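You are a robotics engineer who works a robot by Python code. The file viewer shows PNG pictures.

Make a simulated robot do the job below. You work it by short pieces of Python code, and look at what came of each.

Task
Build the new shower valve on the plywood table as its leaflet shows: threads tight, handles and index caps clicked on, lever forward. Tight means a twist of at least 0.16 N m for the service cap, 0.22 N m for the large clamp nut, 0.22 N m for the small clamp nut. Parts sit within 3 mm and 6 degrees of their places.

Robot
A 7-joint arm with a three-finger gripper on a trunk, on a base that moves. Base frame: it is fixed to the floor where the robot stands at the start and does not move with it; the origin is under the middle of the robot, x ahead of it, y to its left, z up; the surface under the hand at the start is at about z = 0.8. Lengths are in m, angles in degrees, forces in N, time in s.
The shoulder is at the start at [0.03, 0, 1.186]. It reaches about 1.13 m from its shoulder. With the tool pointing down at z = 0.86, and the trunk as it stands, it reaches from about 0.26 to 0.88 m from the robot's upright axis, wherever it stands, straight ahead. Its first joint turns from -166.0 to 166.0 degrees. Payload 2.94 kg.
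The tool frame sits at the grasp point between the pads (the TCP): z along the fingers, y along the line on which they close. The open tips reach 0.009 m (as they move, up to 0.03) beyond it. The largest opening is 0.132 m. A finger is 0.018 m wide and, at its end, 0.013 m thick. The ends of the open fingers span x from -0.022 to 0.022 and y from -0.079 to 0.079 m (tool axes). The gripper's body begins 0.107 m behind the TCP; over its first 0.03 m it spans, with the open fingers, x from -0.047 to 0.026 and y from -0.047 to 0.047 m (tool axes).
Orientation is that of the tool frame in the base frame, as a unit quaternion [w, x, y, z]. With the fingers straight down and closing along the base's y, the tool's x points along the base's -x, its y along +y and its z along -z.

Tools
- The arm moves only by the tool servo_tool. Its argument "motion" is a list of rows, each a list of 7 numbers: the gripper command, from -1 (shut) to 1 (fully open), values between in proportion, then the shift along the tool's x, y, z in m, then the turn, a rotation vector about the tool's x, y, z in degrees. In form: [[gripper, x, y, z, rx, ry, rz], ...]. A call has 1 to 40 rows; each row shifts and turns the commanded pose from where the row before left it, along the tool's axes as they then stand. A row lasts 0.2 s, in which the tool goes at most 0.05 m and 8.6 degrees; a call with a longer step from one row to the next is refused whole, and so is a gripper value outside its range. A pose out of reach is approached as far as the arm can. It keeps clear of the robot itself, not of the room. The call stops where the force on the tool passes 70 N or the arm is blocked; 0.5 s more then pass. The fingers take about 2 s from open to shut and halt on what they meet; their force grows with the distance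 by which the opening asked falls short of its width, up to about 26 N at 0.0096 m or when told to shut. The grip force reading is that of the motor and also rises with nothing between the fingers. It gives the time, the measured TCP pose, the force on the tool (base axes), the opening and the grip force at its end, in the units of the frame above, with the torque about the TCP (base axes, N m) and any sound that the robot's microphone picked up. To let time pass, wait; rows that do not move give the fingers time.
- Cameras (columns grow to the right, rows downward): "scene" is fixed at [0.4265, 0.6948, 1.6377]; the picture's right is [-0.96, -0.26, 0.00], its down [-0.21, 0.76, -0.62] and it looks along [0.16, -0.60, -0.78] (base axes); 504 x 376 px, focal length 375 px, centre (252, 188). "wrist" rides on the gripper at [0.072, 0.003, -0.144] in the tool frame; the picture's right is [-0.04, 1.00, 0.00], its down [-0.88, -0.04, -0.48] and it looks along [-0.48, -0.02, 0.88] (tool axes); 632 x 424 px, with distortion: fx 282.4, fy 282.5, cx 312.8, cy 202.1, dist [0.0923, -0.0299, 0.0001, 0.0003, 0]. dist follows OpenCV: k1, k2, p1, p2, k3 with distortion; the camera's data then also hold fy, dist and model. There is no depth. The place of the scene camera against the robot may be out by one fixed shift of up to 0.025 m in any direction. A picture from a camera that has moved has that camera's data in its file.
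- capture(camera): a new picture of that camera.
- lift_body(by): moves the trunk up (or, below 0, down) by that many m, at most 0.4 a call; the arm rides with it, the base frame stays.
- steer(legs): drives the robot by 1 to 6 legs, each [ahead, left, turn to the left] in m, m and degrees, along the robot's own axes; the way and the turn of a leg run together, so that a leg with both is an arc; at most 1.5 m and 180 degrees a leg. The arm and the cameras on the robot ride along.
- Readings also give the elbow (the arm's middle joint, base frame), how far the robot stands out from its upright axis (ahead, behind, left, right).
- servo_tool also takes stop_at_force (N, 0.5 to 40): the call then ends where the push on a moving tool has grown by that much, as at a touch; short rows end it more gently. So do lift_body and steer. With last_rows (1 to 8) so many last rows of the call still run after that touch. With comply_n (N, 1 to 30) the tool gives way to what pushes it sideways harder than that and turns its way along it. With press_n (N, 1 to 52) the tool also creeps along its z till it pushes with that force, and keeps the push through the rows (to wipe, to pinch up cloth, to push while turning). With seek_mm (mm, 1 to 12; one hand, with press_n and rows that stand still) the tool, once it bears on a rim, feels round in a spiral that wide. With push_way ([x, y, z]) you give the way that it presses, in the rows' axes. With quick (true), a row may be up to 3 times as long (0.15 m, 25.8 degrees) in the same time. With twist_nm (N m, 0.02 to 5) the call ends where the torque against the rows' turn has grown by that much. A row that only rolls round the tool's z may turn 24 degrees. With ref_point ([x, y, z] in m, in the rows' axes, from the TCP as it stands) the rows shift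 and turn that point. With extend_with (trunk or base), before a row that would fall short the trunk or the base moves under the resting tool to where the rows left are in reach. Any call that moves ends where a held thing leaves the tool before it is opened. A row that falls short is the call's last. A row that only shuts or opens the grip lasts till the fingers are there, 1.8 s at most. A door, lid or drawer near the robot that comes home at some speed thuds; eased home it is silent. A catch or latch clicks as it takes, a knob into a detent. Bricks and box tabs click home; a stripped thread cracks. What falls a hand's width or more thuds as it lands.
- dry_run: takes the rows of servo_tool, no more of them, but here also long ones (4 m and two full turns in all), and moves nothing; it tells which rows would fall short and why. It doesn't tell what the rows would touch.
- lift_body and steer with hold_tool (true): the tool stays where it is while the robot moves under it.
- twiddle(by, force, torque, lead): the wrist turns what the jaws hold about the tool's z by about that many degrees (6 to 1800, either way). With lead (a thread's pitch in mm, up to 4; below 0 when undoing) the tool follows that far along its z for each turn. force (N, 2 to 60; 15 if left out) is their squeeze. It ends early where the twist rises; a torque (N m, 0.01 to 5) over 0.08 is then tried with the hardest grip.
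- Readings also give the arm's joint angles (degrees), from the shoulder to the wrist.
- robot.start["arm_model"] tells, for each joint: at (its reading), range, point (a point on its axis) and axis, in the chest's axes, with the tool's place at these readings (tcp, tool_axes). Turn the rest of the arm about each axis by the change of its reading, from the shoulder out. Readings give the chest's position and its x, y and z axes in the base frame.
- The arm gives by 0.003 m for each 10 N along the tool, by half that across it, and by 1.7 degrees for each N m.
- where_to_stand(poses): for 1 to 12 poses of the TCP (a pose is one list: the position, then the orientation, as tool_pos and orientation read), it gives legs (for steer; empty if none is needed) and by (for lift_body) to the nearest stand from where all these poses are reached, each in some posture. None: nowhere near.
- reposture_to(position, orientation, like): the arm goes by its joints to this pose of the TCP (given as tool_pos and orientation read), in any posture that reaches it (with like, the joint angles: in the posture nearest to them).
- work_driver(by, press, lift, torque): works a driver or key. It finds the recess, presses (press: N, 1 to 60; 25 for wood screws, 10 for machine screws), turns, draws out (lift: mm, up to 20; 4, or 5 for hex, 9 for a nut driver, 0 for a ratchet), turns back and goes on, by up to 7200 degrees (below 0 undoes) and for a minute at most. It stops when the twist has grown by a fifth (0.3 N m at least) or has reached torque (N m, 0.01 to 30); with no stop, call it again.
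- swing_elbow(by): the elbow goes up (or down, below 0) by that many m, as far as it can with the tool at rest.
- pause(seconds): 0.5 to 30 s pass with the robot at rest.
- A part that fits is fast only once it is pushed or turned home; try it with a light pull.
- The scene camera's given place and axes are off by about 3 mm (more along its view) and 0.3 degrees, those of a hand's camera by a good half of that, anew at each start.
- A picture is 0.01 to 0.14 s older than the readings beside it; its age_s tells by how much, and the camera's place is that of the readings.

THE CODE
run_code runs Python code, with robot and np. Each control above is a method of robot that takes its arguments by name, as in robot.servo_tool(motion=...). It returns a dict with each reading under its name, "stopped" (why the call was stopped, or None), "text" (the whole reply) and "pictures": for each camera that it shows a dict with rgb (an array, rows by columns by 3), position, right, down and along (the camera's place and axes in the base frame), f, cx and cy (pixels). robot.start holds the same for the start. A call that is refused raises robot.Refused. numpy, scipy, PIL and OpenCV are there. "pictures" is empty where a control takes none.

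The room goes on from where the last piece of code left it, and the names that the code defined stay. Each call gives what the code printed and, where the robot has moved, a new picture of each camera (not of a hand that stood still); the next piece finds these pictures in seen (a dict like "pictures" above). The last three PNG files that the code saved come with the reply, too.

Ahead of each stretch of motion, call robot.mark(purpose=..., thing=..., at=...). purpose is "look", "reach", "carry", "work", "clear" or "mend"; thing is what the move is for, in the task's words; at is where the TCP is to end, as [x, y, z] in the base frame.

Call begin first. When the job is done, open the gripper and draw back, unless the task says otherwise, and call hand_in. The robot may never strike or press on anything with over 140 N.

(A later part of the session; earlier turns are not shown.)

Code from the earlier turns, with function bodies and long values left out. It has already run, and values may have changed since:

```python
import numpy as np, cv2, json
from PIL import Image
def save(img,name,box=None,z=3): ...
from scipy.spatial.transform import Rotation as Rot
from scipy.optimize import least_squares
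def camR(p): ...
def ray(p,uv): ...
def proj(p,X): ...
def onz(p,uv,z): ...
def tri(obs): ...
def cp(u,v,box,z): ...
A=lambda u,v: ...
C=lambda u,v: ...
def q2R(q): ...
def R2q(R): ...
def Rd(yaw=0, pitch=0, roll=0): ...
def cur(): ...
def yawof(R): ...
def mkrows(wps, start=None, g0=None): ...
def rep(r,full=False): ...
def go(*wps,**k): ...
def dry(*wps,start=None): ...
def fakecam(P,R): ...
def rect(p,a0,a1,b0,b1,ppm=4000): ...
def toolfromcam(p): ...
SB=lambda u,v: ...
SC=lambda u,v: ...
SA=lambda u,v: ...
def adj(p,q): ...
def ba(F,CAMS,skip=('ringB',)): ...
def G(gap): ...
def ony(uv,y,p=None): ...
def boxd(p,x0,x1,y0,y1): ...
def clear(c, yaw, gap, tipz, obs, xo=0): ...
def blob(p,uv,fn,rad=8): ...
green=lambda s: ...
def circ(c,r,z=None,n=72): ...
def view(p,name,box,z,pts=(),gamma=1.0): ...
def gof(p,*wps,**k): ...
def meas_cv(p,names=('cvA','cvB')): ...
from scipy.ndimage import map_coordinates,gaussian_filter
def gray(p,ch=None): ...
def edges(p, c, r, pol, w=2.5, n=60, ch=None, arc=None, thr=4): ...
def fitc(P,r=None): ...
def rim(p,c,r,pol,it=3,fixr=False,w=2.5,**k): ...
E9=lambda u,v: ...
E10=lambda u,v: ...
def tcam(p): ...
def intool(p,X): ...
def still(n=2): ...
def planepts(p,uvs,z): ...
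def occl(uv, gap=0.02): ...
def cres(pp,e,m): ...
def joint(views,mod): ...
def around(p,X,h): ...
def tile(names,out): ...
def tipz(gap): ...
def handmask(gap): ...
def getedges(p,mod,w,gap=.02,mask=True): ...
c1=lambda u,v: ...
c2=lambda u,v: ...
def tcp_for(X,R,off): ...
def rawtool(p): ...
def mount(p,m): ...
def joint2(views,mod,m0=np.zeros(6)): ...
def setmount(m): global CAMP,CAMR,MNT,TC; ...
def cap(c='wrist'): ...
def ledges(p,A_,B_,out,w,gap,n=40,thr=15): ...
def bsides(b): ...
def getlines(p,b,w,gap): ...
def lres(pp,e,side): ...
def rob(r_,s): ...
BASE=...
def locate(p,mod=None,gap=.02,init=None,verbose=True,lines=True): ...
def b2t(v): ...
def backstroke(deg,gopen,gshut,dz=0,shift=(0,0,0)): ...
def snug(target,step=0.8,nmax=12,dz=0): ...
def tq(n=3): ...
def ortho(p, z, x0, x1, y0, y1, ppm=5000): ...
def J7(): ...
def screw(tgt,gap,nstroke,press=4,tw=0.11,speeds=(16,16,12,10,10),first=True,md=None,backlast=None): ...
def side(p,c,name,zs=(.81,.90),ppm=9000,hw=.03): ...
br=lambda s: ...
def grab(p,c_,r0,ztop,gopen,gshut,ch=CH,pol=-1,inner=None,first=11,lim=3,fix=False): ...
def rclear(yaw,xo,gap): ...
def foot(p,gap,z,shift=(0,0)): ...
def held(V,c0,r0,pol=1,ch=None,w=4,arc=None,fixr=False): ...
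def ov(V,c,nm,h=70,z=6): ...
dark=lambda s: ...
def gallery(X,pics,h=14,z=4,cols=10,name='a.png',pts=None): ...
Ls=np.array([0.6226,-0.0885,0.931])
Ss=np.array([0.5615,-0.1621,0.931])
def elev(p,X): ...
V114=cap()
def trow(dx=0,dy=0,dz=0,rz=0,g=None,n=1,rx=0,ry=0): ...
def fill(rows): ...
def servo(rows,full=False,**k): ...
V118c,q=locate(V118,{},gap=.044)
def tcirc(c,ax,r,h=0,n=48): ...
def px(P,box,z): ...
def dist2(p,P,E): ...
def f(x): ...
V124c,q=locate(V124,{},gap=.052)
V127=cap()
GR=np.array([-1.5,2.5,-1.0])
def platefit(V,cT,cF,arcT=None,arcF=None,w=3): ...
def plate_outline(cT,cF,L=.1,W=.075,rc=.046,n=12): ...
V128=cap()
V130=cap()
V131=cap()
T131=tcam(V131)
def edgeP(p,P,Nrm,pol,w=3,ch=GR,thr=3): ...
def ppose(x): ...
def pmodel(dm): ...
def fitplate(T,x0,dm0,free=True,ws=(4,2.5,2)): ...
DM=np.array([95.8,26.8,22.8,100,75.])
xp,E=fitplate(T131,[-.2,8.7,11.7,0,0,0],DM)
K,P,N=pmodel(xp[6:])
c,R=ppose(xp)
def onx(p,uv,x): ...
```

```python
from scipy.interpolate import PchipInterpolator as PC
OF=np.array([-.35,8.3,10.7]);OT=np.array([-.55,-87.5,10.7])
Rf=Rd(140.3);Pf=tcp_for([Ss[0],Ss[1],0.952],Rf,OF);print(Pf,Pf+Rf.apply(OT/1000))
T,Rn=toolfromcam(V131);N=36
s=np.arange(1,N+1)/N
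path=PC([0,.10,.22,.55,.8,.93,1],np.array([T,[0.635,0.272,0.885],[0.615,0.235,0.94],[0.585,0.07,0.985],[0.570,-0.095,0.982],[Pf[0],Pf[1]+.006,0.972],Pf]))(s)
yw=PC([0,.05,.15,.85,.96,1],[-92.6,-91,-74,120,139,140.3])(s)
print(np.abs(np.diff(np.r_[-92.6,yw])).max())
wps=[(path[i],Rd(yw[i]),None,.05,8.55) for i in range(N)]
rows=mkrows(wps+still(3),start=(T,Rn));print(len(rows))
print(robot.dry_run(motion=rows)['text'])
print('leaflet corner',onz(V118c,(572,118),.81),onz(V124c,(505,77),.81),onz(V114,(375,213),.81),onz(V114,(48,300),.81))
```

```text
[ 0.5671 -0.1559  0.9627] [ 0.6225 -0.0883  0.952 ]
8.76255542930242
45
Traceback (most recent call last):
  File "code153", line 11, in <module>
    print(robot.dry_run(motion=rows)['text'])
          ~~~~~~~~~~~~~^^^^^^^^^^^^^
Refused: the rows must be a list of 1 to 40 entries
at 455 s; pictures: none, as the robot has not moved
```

```python
N=37;s=np.arange(1,N+1)/N
path=PC([0,.10,.22,.55,.8,.93,1],np.array([T,[0.635,0.272,0.885],[0.615,0.235,0.94],[0.585,0.07,0.985],[0.570,-0.095,0.982],[Pf[0],Pf[1]+.006,0.972],Pf]))(s)
w=np.minimum(1,np.minimum((np.arange(N)+.3)/6,(N-np.arange(N)-.7)/5));yw=-92.6+232.9*np.cumsum(w)/w.sum()
print(np.abs(np.diff(np.r_[-92.6,yw])).max(),np.linalg.norm(np.diff(path,axis=0),axis=1).max())
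wps=[(path[i],Rd(yw[i]),None,.05,8.55) for i in range(N)]
rows=mkrows(wps+still(3),start=(T,Rn));print(len(rows))
print(robot.dry_run(motion=rows)['text'])
print('leaflet corner',onz(V118c,(572,118),.81),onz(V124c,(505,77),.81),onz(V114,(375,213),.81),onz(V114,(48,300),.81))
out=plate_outline(OT/1000,OF/1000);mx=[]
for i in range(N):
    W=path[i]+Rd(yw[i]).apply(out);mx.append((round(W[:,0].max(),3),round(path[i][2]-.0145,3),round(np.hypot(W[:,0]-Ls[0],W[:,1]-Ls[1]).min(),3)))
print([tuple(map(float,m)) for m in mx])
```

```text
7.488745980707421 0.01959333345998269
40
every row is in reach
leaflet corner [ 0.8017 -0.1022  0.81  ] [ 0.801  -0.1007  0.81  ] [0.833  0.2811 0.81  ] [ 0.7971 -0.0876  0.81  ]
[(0.703, 0.838, 0.293), (0.7, 0.85, 0.291), (0.698, 0.862, 0.287), (0.698, 0.874, 0.28), (0.696, 0.888, 0.269), (0.694, 0.902, 0.252), (0.692, 0.915, 0.232), (0.69, 0.925, 0.212), (0.688, 0.931, 0.193), (0.687, 0.937, 0.175), (0.685, 0.942, 0.157), (0.682, 0.947, 0.14), (0.679, 0.952, 0.124), (0.676, 0.956, 0.11), (0.672, 0.96, 0.097), (0.675, 0.964, 0.086), (0.684, 0.966, 0.072), (0.693, 0.968, 0.055), (0.701, 0.97, 0.039), (0.708, 0.97, 0.025), (0.713, 0.97, 0.013), (0.717, 0.97, 0.003), (0.72, 0.97, 0.006), (0.721, 0.97, 0.012), (0.72, 0.97, 0.021), (0.718, 0.969, 0.032), (0.714, 0.969, 0.043), (0.713, 0.968, 0.054), (0.714, 0.968, 0.063), (0.713, 0.967, 0.07), (0.712, 0.966, 0.075), (0.708, 0.964, 0.072), (0.704, 0.961, 0.064), (0.7, 0.959, 0.058), (0.697, 0.956, 0.055), (0.695, 0.952, 0.053), (0.695, 0.948, 0.052)]
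at 455 s; pictures: scene, wrist
```

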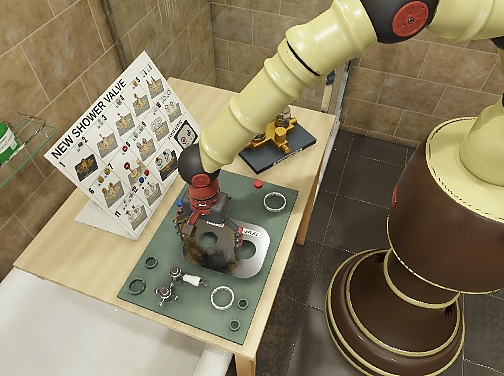

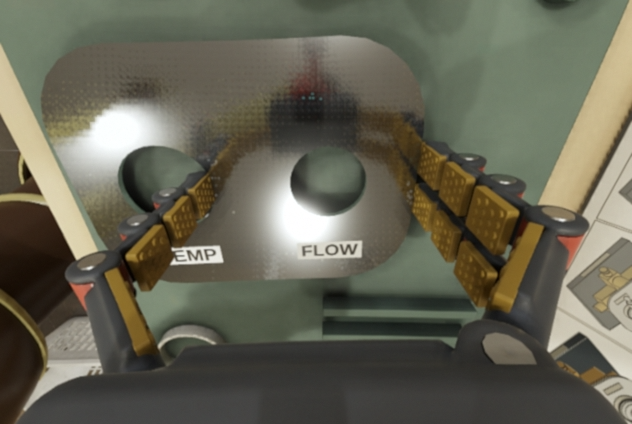

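```python
r=servo(rows)
V132=cap();T132=tcam(V132)
xp2,E=fitplate(T132,xp[:6],xp[6:],free=False,ws=(2.5,2))
print(intool(V132,Ss),intool(V132,Ls))
view(V132,'a.png',(30,15,480,310),3,[circ(Ss,.0043,n=16),circ(Ss,.020,.909,n=36),circ(Ls,.0043,n=16),circ(Ls,.0237,.909,n=36),np.vstack([np.linspace(a,b,30) for a,b,_ in bsides(BASE)])],gamma=.8)
```

```text
t 464.0 p [ 0.5667 -0.1583  0.9613] yaw 140.4 z [ 0.0026  0.0012 -1.    ] F [0.1, 0.6, -1.3] T [-0.04, 0.08, 0.0] gap 0.1208 23.6 J [16.5, 14.1, 35.2, 89.6, 0.2, 40.6, -157.0] stop: None
    {'mean force': [0.24, -0.07, -1.85], "joints allow a turn about the tool's z of": [320.0, -10.0]}
pose [-2.94 15.85  5.94  1.39  4.13  3.33] dims [95.8  26.92 22.83 99.82 75.  ] n 20 rms 0.32
[-1.05  7.14 30.62] [ -0.85 -88.51  30.98]
at 464 s; pictures: scene, wrist, a.png
```

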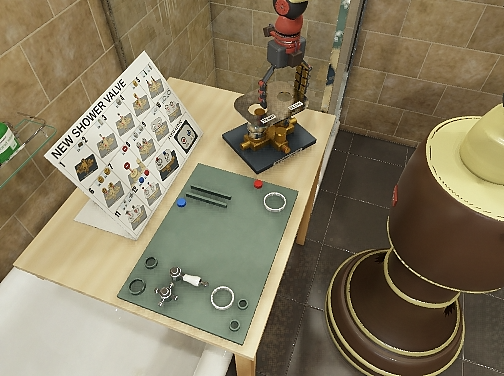

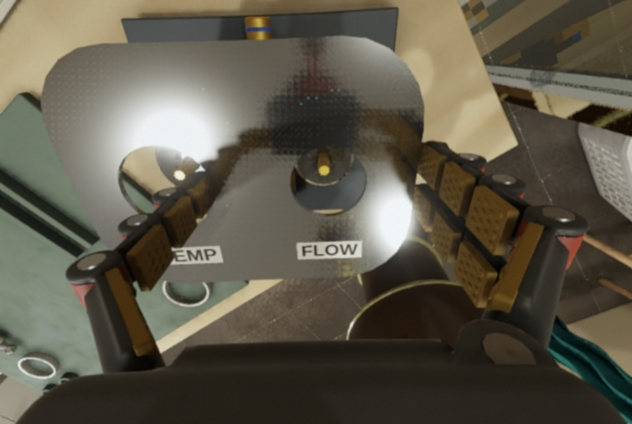

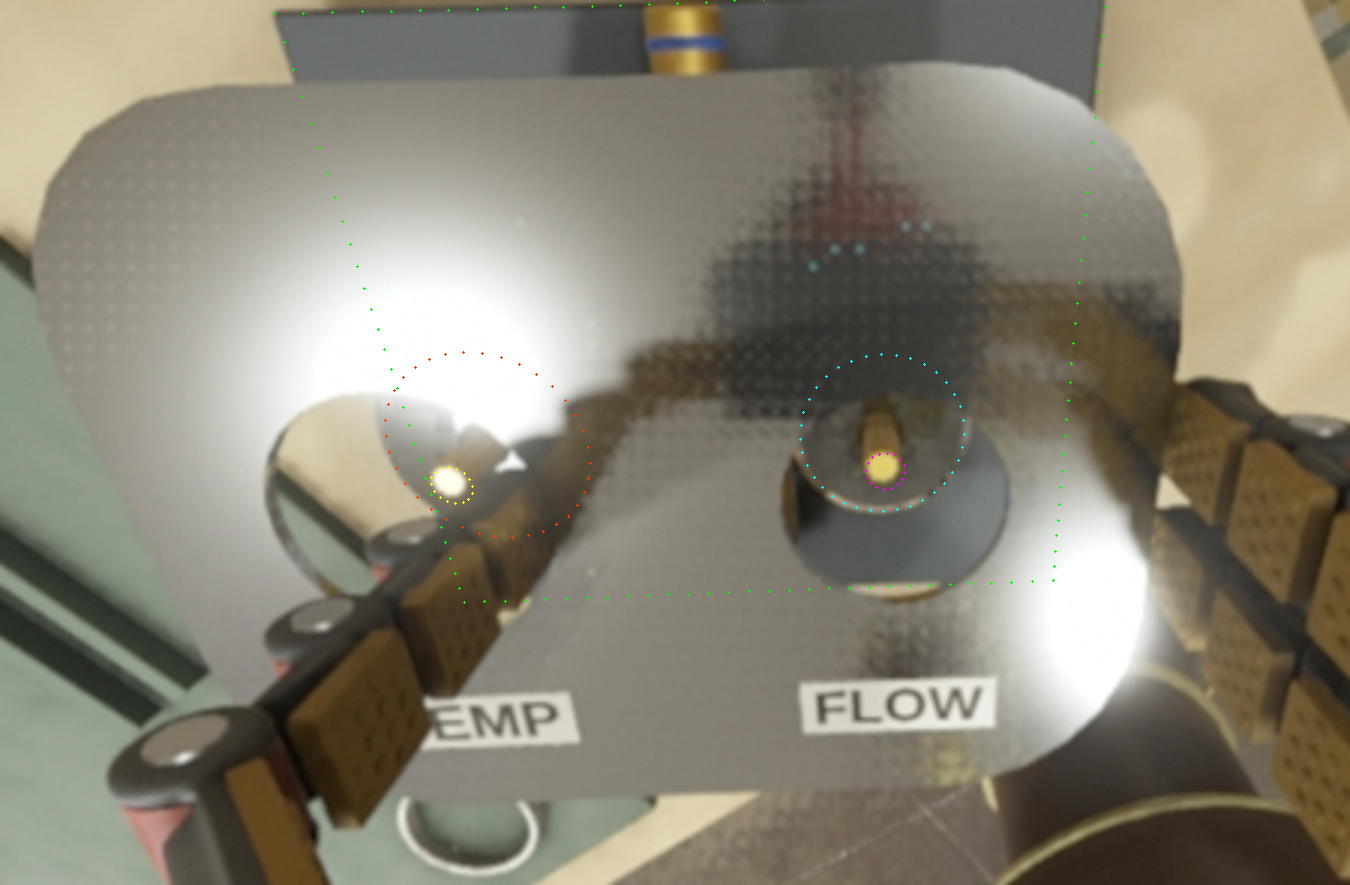

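```python
def stems(V,rad=6):
    o=[]
    for X in (Ss,Ls):
        uv=blob(V,proj(V,X)[0],lambda s:s[...,0]+s[...,1],rad);uv=blob(V,uv,lambda s:s[...,0]+s[...,1]-(s[...,0]+s[...,1]).min(),rad);o.append(onz(V,uv,.931))
    return o
s1,l1=stems(V132);print(s1,l1,intool(V132,s1),intool(V132,l1),np.linalg.norm(s1-l1),np.degrees(np.arctan2(*(s1-l1)[1::-1])))
dirn=np.degrees(np.arctan2(*(s1-l1)[1::-1]));yawp=dirn-90+360
def Rp(yaw,t): return Rd(yaw)*Rot.from_euler('x',t,degrees=True)
Rq=Rp(yawp,4);print(yawp,'FLOW end dz',Rq.apply([0,.1,0]))
P1=tcp_for([s1[0],s1[1],0.934],Rp(yawp,2),OF);P2=tcp_for([s1[0],s1[1],0.9175],Rq,OF);print(P2,'finger tip',P2+Rq.apply([0,-.062,.0145]))
```

```text
[ 0.5628 -0.1624  0.931 ] [ 0.6237 -0.089   0.931 ] [ 0.12  6.51 30.63] [  0.32 -88.88  30.99] 0.09538997275450461 -129.70265096628225
140.29734903371775 FLOW end dz [-0.0637 -0.0767 -0.007 ]
[ 0.5679 -0.1568  0.9288] finger tip [ 0.608  -0.1084  0.9186]
at 464 s; pictures: none, as the robot has not moved
```

```python
r=gof(V132,(P1,Rp(yawp,2),None,.006),(P2,Rq,None,.005),*still(3),stop_at_force=3)
V133=cap();T133=tcam(V133)
s2,l2=stems(V133,7);print(intool(V133,s2),intool(V133,l2),intool(V133,[s2[0],s2[1],.909]),intool(V133,Ss))
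K,P,N=pmodel(xp[6:]);c,R=ppose(xp);T,Rn=toolfromcam(V133)
view(V133,'a.png',(270,120,390,240),7,[circ(s2,.0043,n=16),circ(s2,.020,.909,n=36),T+Rn.apply(c+R.apply(P))],gamma=.8)
view(V133,'b.png',(105,115,235,235),7,[circ(Ls,.0043,n=16),circ(Ls,.0237,.909,n=36),T+Rn.apply(c+R.apply(P))],gamma=.8)
```

```text
t 466.2 p [ 0.568  -0.1556  0.9295] yaw 140.5 z [ 0.0374  0.0567 -0.9977] F [0.5, 0.0, -2.2] T [-0.03, 0.03, 0.0] gap 0.1208 23.5 J [18.0, 16.1, 37.1, 89.3, 6.3, 36.4, -163.5] stop: None
    {'mean force': [0.02, 0.03, -1.7], "joints allow a turn about the tool's z of": [330.0, -10.0]}
[ 0.34  9.13 -3.26] [  4.25 -86.69   3.3 ] [ 0.47 10.64 18.68] [-1.23  8.01 -3.18]
at 466 s; pictures: scene, wrist, a.png, b.png
```

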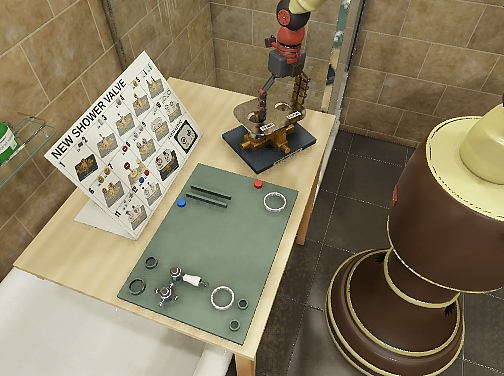

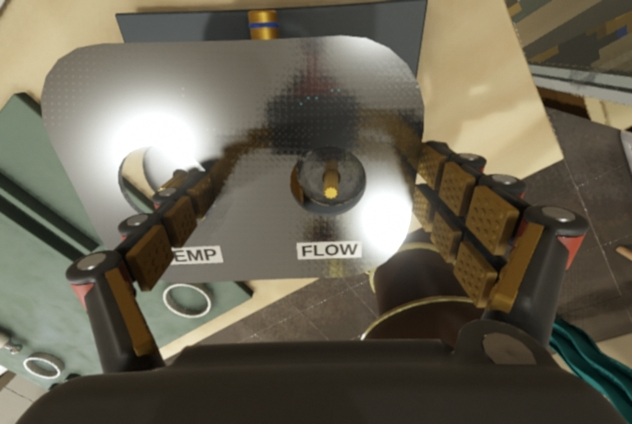

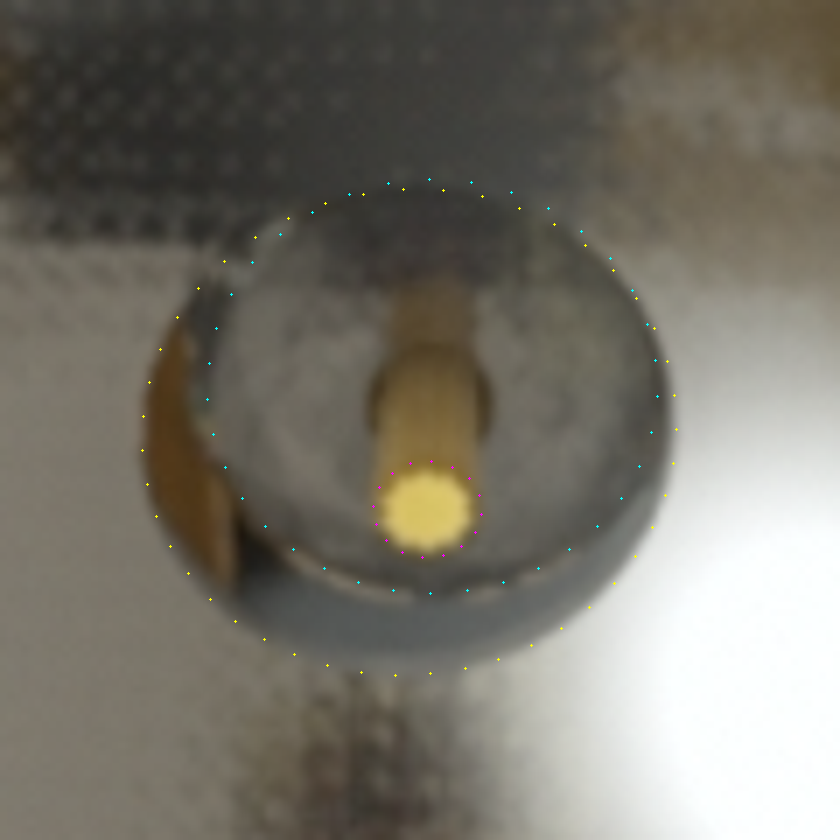

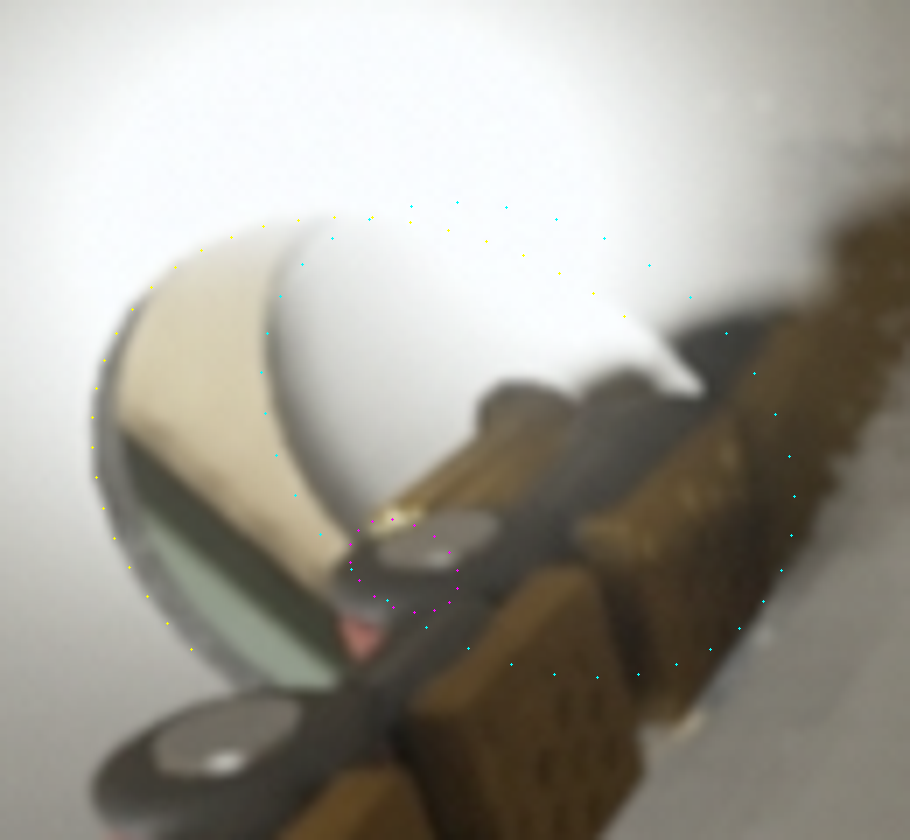

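```python
T,Rn=toolfromcam(V133);h=T+Rn.apply((OF+[0,0,1.7])/1000);d=np.r_[(s2-h)[:2],0];print(d*1000)
Rq2=Rot.from_euler('z',-.1,degrees=True)*Rn
r=gof(V133,(T+d*.85-[0,0,.002],Rq2,None,.002),(T+d*.85-[0,0,.0105],None,None,.0015),stop_at_force=3)
V134=cap();T,Rn=toolfromcam(V134)
s3,l3=stems(V134,7);print(intool(V134,s3),intool(V134,[s3[0],s3[1],.909]),'tip',T+Rn.apply([0,-.062,.0145]),'hole',T+Rn.apply(OF/1000))
view(V134,'a.png',(270,120,390,240),7,[circ(s3,.0043,n=16),circ(s3,.020,.909,n=36),T+Rn.apply(c+R.apply(P))],gamma=.8)
view(V134,'b.png',(105,115,235,235),7,[circ(Ls+s3-Ss,.0043,n=16),circ(Ls+s3-Ss,.0237,.909,n=36),T+Rn.apply(c+R.apply(P))],gamma=.8)
```

```text
[-0.6042 -1.9637  0.    ]
t 468.1 p [ 0.5684 -0.1577  0.9195] yaw 140.5 z [ 0.0374  0.0567 -0.9977] F [0.6, 0.8, 1.3] T [-0.04, 0.13, -0.01] gap 0.1208 22.8 J [18.2, 16.8, 37.6, 89.0, 6.4, 35.5, -164.0] stop: None
    {"joints allow a turn about the tool's z of": [330.0, -10.0]}
[ -0.69   6.25 -12.78] [-0.53  7.73  9.17] tip [ 0.6065 -0.1088  0.9084] hole [ 0.5616 -0.163   0.9074]
at 468 s; pictures: scene, wrist, a.png, b.png
```

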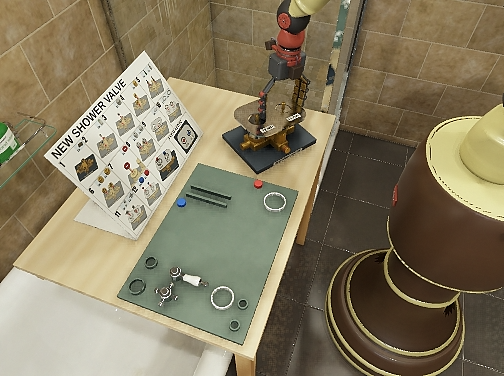

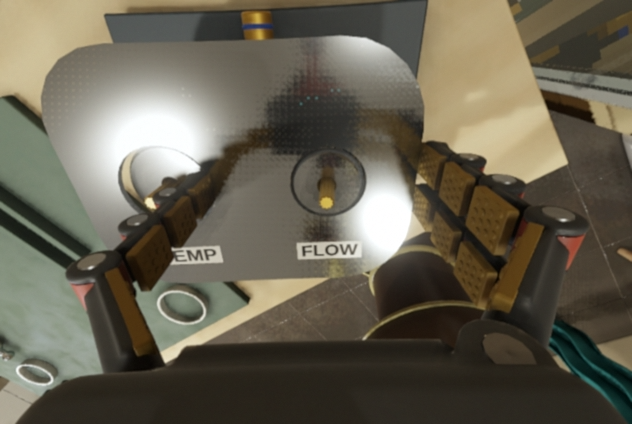

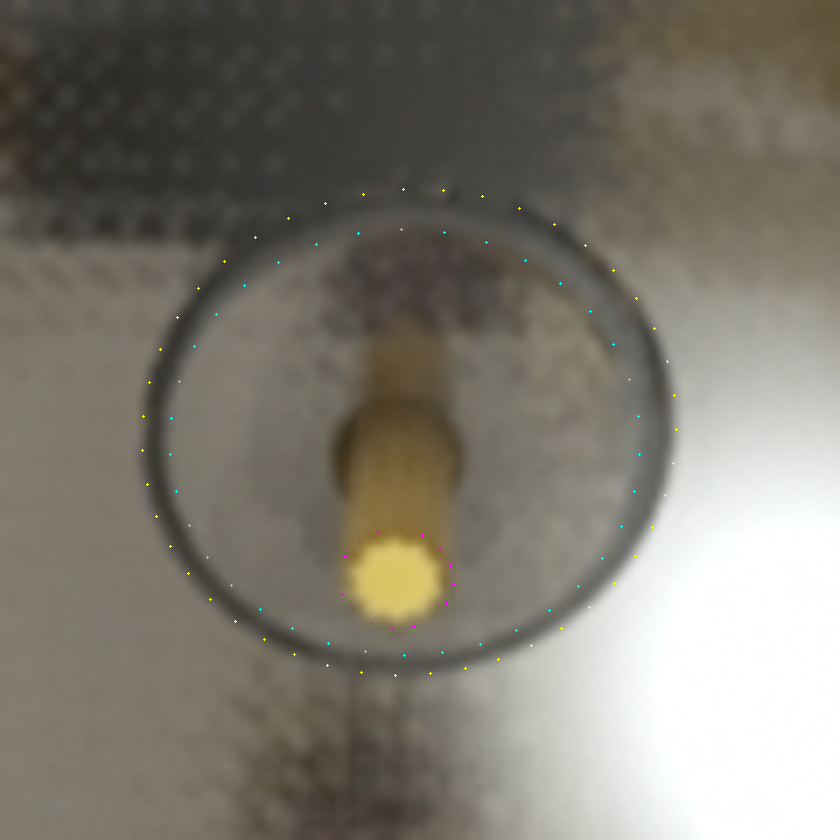

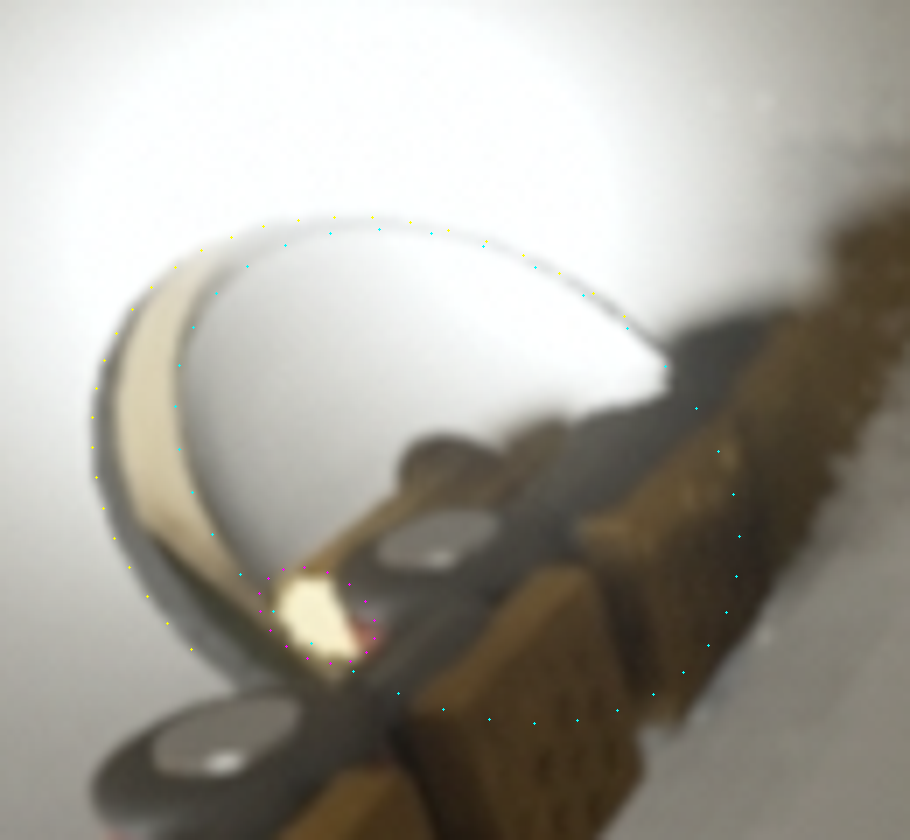

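```python
robot.mark(purpose='clear',thing='face plate',at=[0.568,-0.157,0.96])
r=servo(trow(g=G(.1265))+trow(n=3),full=True)
V135=cap()
view(V135,'a.png',(30,0,480,310),3,gamma=.8)
```

```text
t 469.5 p [ 0.5685 -0.1572  0.9181] yaw 139.9 z [ 0.0358  0.0571 -0.9977] F [0.1, -1.0, 0.0] T [-0.03, -0.03, 0.01] gap 0.1264 0.0 J [18.2, 16.9, 37.6, 89.0, 6.4, 35.5, -163.4] stop: None
    {'mean force': [-0.07, -0.01, 0.18], "joints allow a turn about the tool's z of": [330.0, -10.0]}
t: 469.5
tool_pos: [0.5685, -0.1572, 0.9181]
orientation: [-0.033, 0.939, -0.343, 0.007]
wrist_force: [0.1, -1.0, 0.0]
mean force: [-0.07, -0.01, 0.18]
ft_torque: [-0.03, -0.03, 0.01]
finger_gap: 0.1264
grasp_force: 0.0
joint angles: [18.2, 16.9, 37.6, 89.0, 6.4, 35.5, -163.4]
elbow: [0.2856, -0.0866, 1.4954]
joints allow a turn about the tool's z of: [330.0, -10.0]
trunk travel left (down, up): [-0.25, 0.29]
robot x, y, heading: [0.0021, 0.0008, -0.0]
stands out: [0.64, 0.27, 0.272, 0.27]
chest position: [0.004, -0.0005, 1.1854]
chest axes: [[1.0, 0.0, -0.0047], [0.0, 1.0, 0.0004], [0.0047, -0.0004, 1.0]]
at 470 s; pictures: scene, wrist, a.png
```

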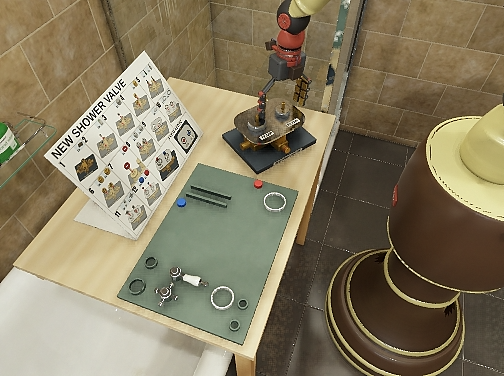

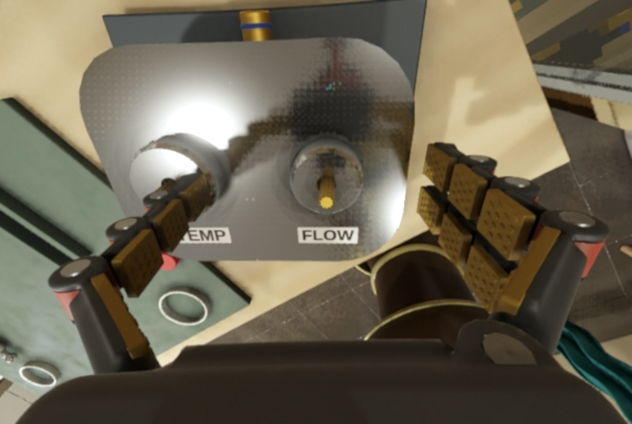

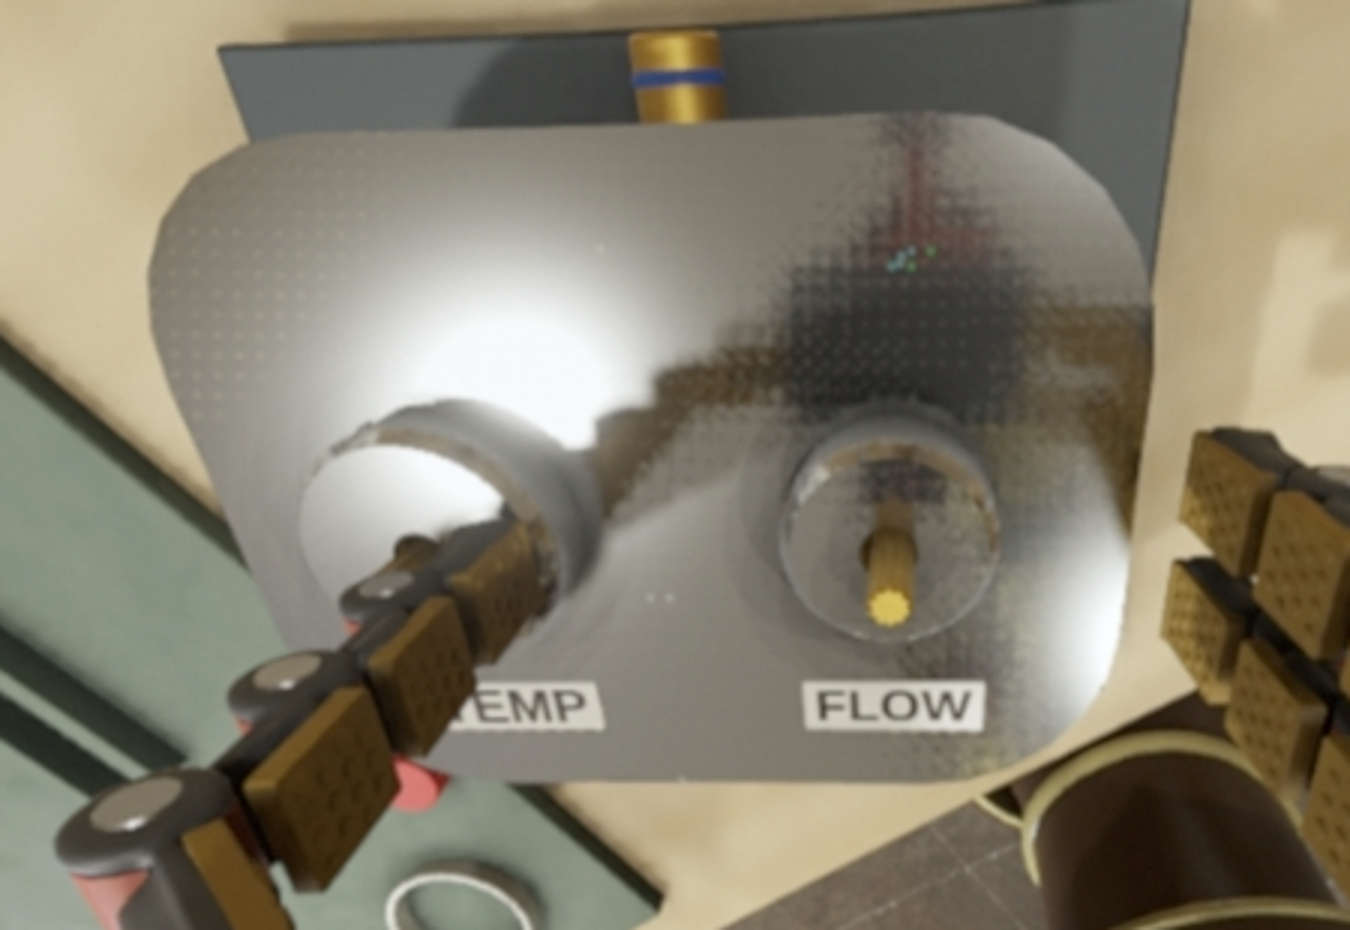

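```python
def outline2(cF,R,dm=(95.8,99.8,75.,46.)):
    sp,L,W,rc=dm;P=[];N=[]
    for t in np.linspace(-50,50,18): P+=[[W,-sp/2+t,0],[-W,-sp/2+t,0]];N+=[[1,0,0],[-1,0,0]]
    for t in np.linspace(-27,27,12): P+=[[t,-sp/2+L,0],[t,-sp/2-L,0]];N+=[[0,1,0],[0,-1,0]]
    return cF+R.apply(np.array(P)/1000),R.apply(np.array(N,float))
def fitout(V,z0=.892,ws=(5,3,2),mask=None):
    R0_=Rd(140.3);x=np.array([Ss[0]*1000,Ss[1]*1000,z0*1000,0,0,0.])
    po=lambda x:(x[:3]/1000,R0_*Rot.from_rotvec(np.radians(x[3:6])))
    for w in ws:
        P,N=outline2(*po(x));E=edgeP(V,P,N,0,w=w,ch=[1,0,-.6],thr=2.5)
        if mask: E=[(i,e) for i,e in E if not mask(e)]
        def f(y):
            P,N=outline2(*po(y));uv=proj(V,P);tg=proj(V,P+1e-4*np.cross([0,0,1],N))-uv;tg/=np.linalg.norm(tg,axis=1)[:,None]
            return np.array([tg[i,0]*(e-uv[i])[1]-tg[i,1]*(e-uv[i])[0] for i,e in E])
        o=least_squares(f,x,loss='cauchy',f_scale=.4);x=o.x
    print(x.round(2),len(E),'med %.2f'%np.median(np.abs(o.fun)));return outline2(*po(x))[0]
Po=fitout(V135,mask=lambda e:e[0]<185 and e[1]>200)
view(V135,'a.png',(30,0,480,310),2.5,[Po],gamma=.8)
S5=cap('scene');view(S5,'b.png',around(S5,np.array([0.592,-0.1255,0.87]),55),8,[outline2(np.array([Ss[0],Ss[1],.892]),Rd(140.3))[0]],gamma=.8)
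Image.fromarray(np.hstack([ortho(S5,.821,.475,.565,.07,.16,6000),ortho(S5,.821,.529,.619,.365,.455,6000)])).save('c.png')
```

```text
[ 562.07 -160.64  890.02    0.42    0.07    0.08] 53 med 0.19
at 470 s; pictures: a.png, b.png, c.png
```

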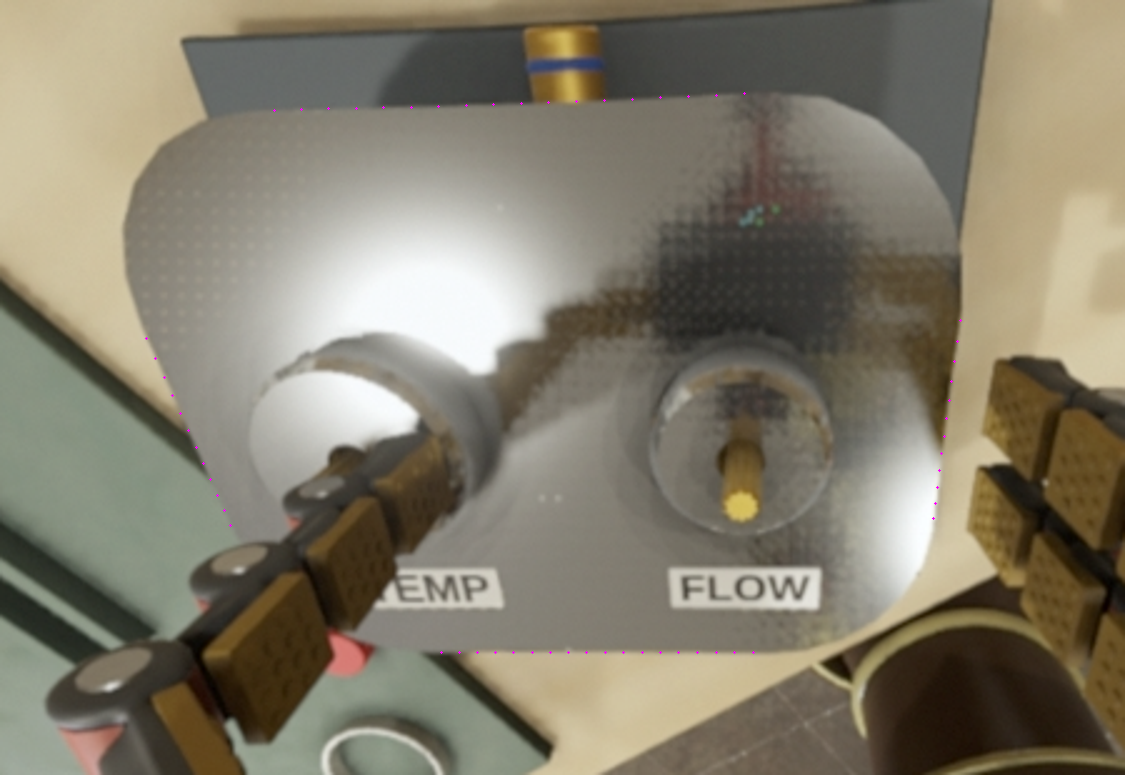

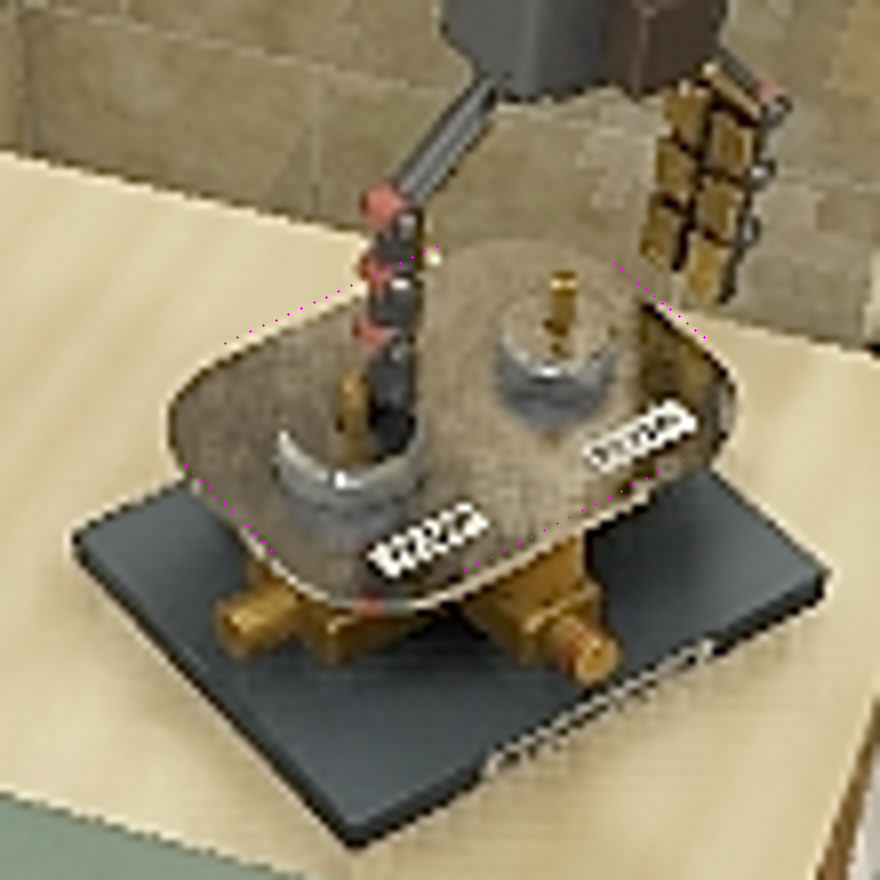

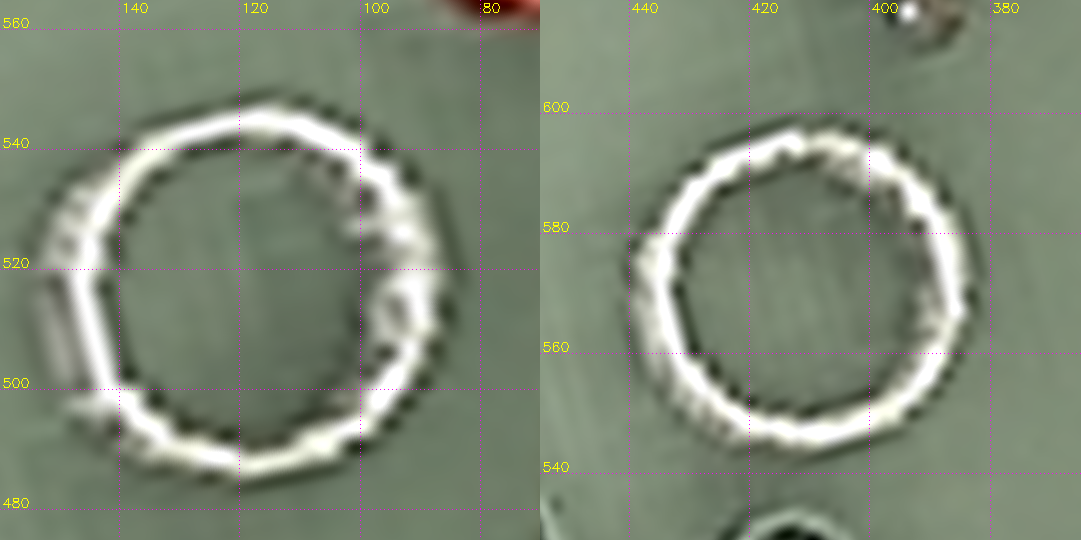

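```python
T,Rn=toolfromcam(V135);cA=np.array([0.517,0.117,0.821]);R_=Rd(60)
r=servo(mkrows([(T+Rn.apply([0,.001,-.012]),Rn,None,.012),(T+Rn.apply([0,.002,-.042]),Rn,None,.03)],start=(T,Rn)))
V136=cap()
robot.mark(purpose='reach',thing='large trim ring',at=[0.517,0.117,0.842])
if not r['stopped']:
    r=gof(V136,([0.558,-0.125,0.978],Rd(128),G(.115),.03),([0.525,0.05,0.965],Rd(78),G(.08),.04),([cA[0],cA[1]-.004,0.915],R_,G(.076),.035),([cA[0],cA[1],0.875],R_,None,.014),*still(3))
V137=cap()
Image.fromarray(ortho(V137,.821,.467,.567,.067,.167,8000)).save('a.png')
Po=fitout(V136,z0=.890,mask=lambda e:e[0]<205 and e[1]>175)
view(V136,'b.png',(80,0,480,290),2.5,[Po],gamma=.8)
```

```text
t 470.8 p [ 0.5662 -0.1618  0.9589] yaw 139.9 z [ 0.0376  0.0565 -0.9977] F [-0.5, 0.1, 0.5] T [0.01, -0.04, -0.01] gap 0.1264 0.1 J [18.7, 13.7, 35.8, 90.1, 5.9, 39.3, -163.2] stop: None
    {"joints allow a turn about the tool's z of": [330.0, -10.0]}
t 475.0 p [0.5168 0.1153 0.8749] yaw 60.0 z [ 0.0003 -0.0045 -1.    ] F [-0.3, -0.3, 0.0] T [0.03, -0.02, 0.01] gap 0.0753 0.1 J [-13.3, 14.5, 42.2, 95.4, -0.2, 27.8, -46.5] stop: None
    {'mean force': [-0.2, 0.07, 0.04], "joints allow a turn about the tool's z of": [210.0, -120.0]}
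[ 561.11 -161.99  891.84   -0.03    1.42    0.13] 56 med 0.13
at 475 s; pictures: scene, wrist, a.png, b.png
```

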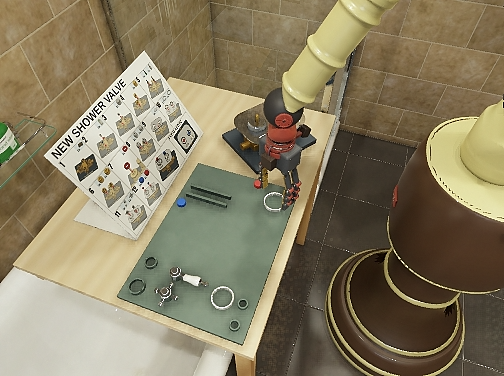

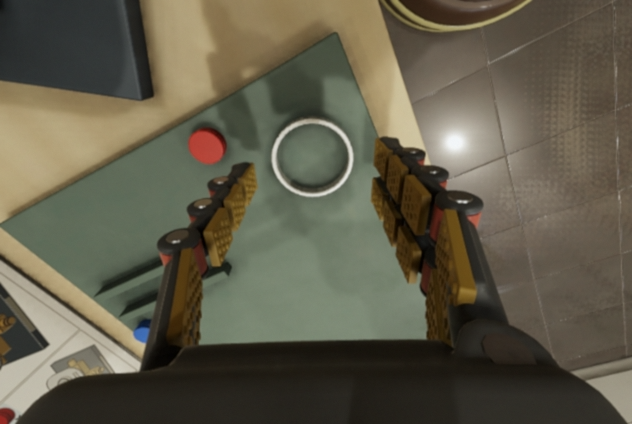

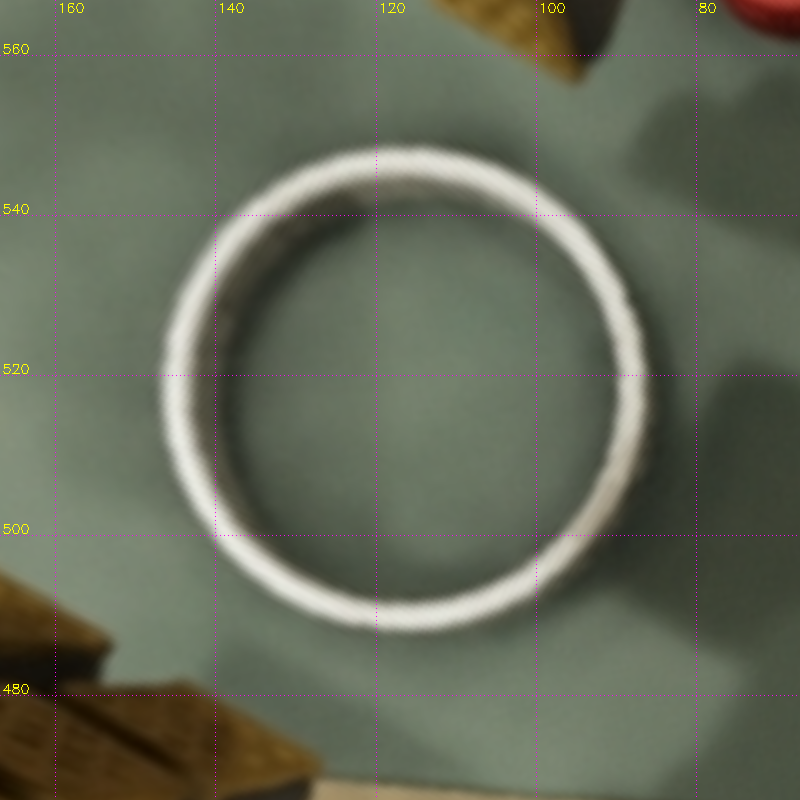

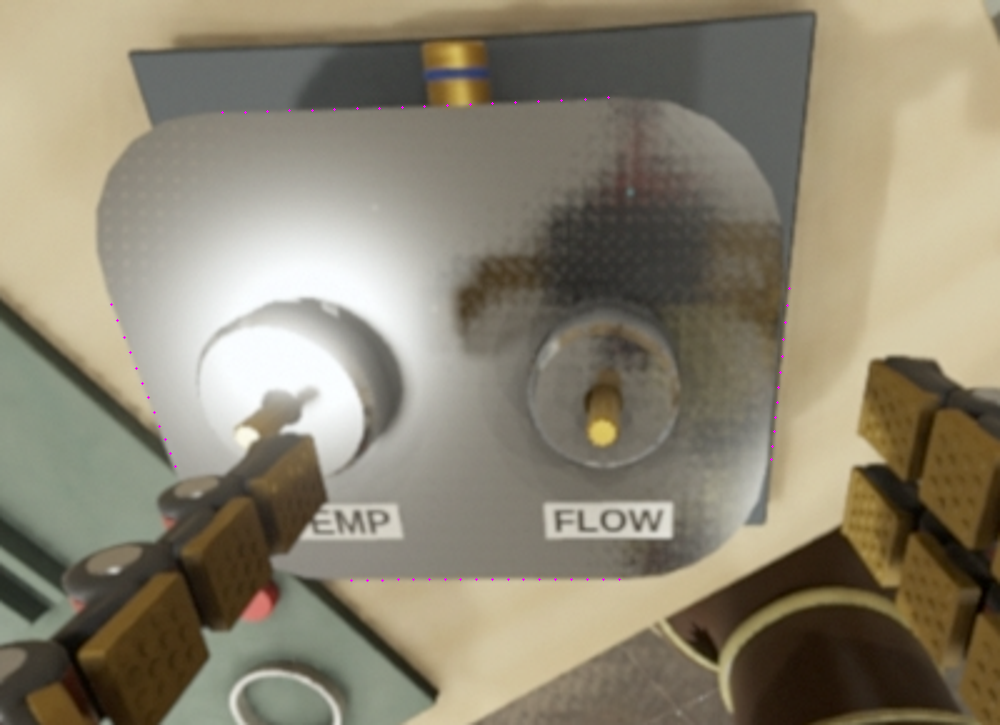

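```python
WH=np.array([1.5,-1,.5])
def band(V,c,rm,hw=.0018,arc=None,w=3):
    c1,r1,e1,n1=rim(V,c,rm+hw,-1,w=w,ch=WH,arc=arc);c2,r2,e2,n2=rim(V,c,rm-hw,1,w=w,ch=WH,arc=arc)
    print(c1,round(r1*1000,2),e1,n1,'|',c2,round(r2*1000,2),e2,n2);return (c1+c2)/2
cA=band(V137,[.5183,.1165,.821],.0285)
for z in (.819,.821,.823): print(z,band(V137,[.5183,.1165,z],.0285),band(V127,[.5183,.1165,z],.0285,w=4))
d=intool(V137,cA);print(d)
T,Rn=toolfromcam(V137);R_=Rd(60)
r=gof(V137,([T[0]+(cA[0]-T[0])*.9,T[1]+(cA[1]-T[1])*.9,0.860],R_,None,.008),([T[0]+(cA[0]-T[0])*.9,T[1]+(cA[1]-T[1])*.9,0.8428],R_,G(.072),.006),*still(2),stop_at_force=4)
V138=cap();cA=band(V138,cA,.0285,w=4);print(intool(V138,cA))
view(V138,'a.png',around(V138,cA,90),5,[circ(cA,.0285)])
```

```text
[0.5185 0.1166 0.821 ] 30.07 0.08 60 | [0.5184 0.1166 0.821 ] 26.82 0.07 60
[0.5188 0.1172 0.819 ] 30.37 0.08 60 | [0.5188 0.1172 0.819 ] 27.08 0.07 60
[0.5163 0.115  0.819 ] 30.43 0.21 59 | [0.5165 0.1153 0.819 ] 26.48 0.26 60
0.819 [0.5188 0.1172 0.819 ] [0.5164 0.1151 0.819 ]
[0.5185 0.1166 0.821 ] 30.07 0.08 60 | [0.5184 0.1166 0.821 ] 26.82 0.07 60
[0.5176 0.1172 0.821 ] 30.15 0.21 59 | [0.5178 0.1175 0.821 ] 26.23 0.26 60
0.821 [0.5184 0.1166 0.821 ] [0.5177 0.1174 0.821 ]
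[0.5181 0.1159 0.823 ] 29.76 0.07 60 | [0.518  0.1159 0.823 ] 26.55 0.06 60
[0.5189 0.1195 0.823 ] 29.85 0.2 59 | [0.5191 0.1198 0.823 ] 25.98 0.25 60
0.823 [0.518  0.1159 0.823 ] [0.519  0.1197 0.823 ]
[-1.38 -1.31 54.38]
t 476.9 p [0.5197 0.1168 0.8417] yaw 60.0 z [-0.0032 -0.0065 -1.    ] F [0.4, 0.1, 0.6] T [0.0, -0.01, -0.02] gap 0.0716 0.0 J [-13.5, 18.1, 43.4, 93.3, -0.4, 25.2, -46.1] stop: None
    {'mean force': [-0.15, -0.13, -0.2], "joints allow a turn about the tool's z of": [210.0, -120.0]}
[0.5184 0.1169 0.821 ] 30.0 0.1 60 | [0.5183 0.1169 0.821 ] 26.77 0.13 60
[ 0.65  0.05 20.64]
at 477 s; pictures: scene, wrist, a.png
```

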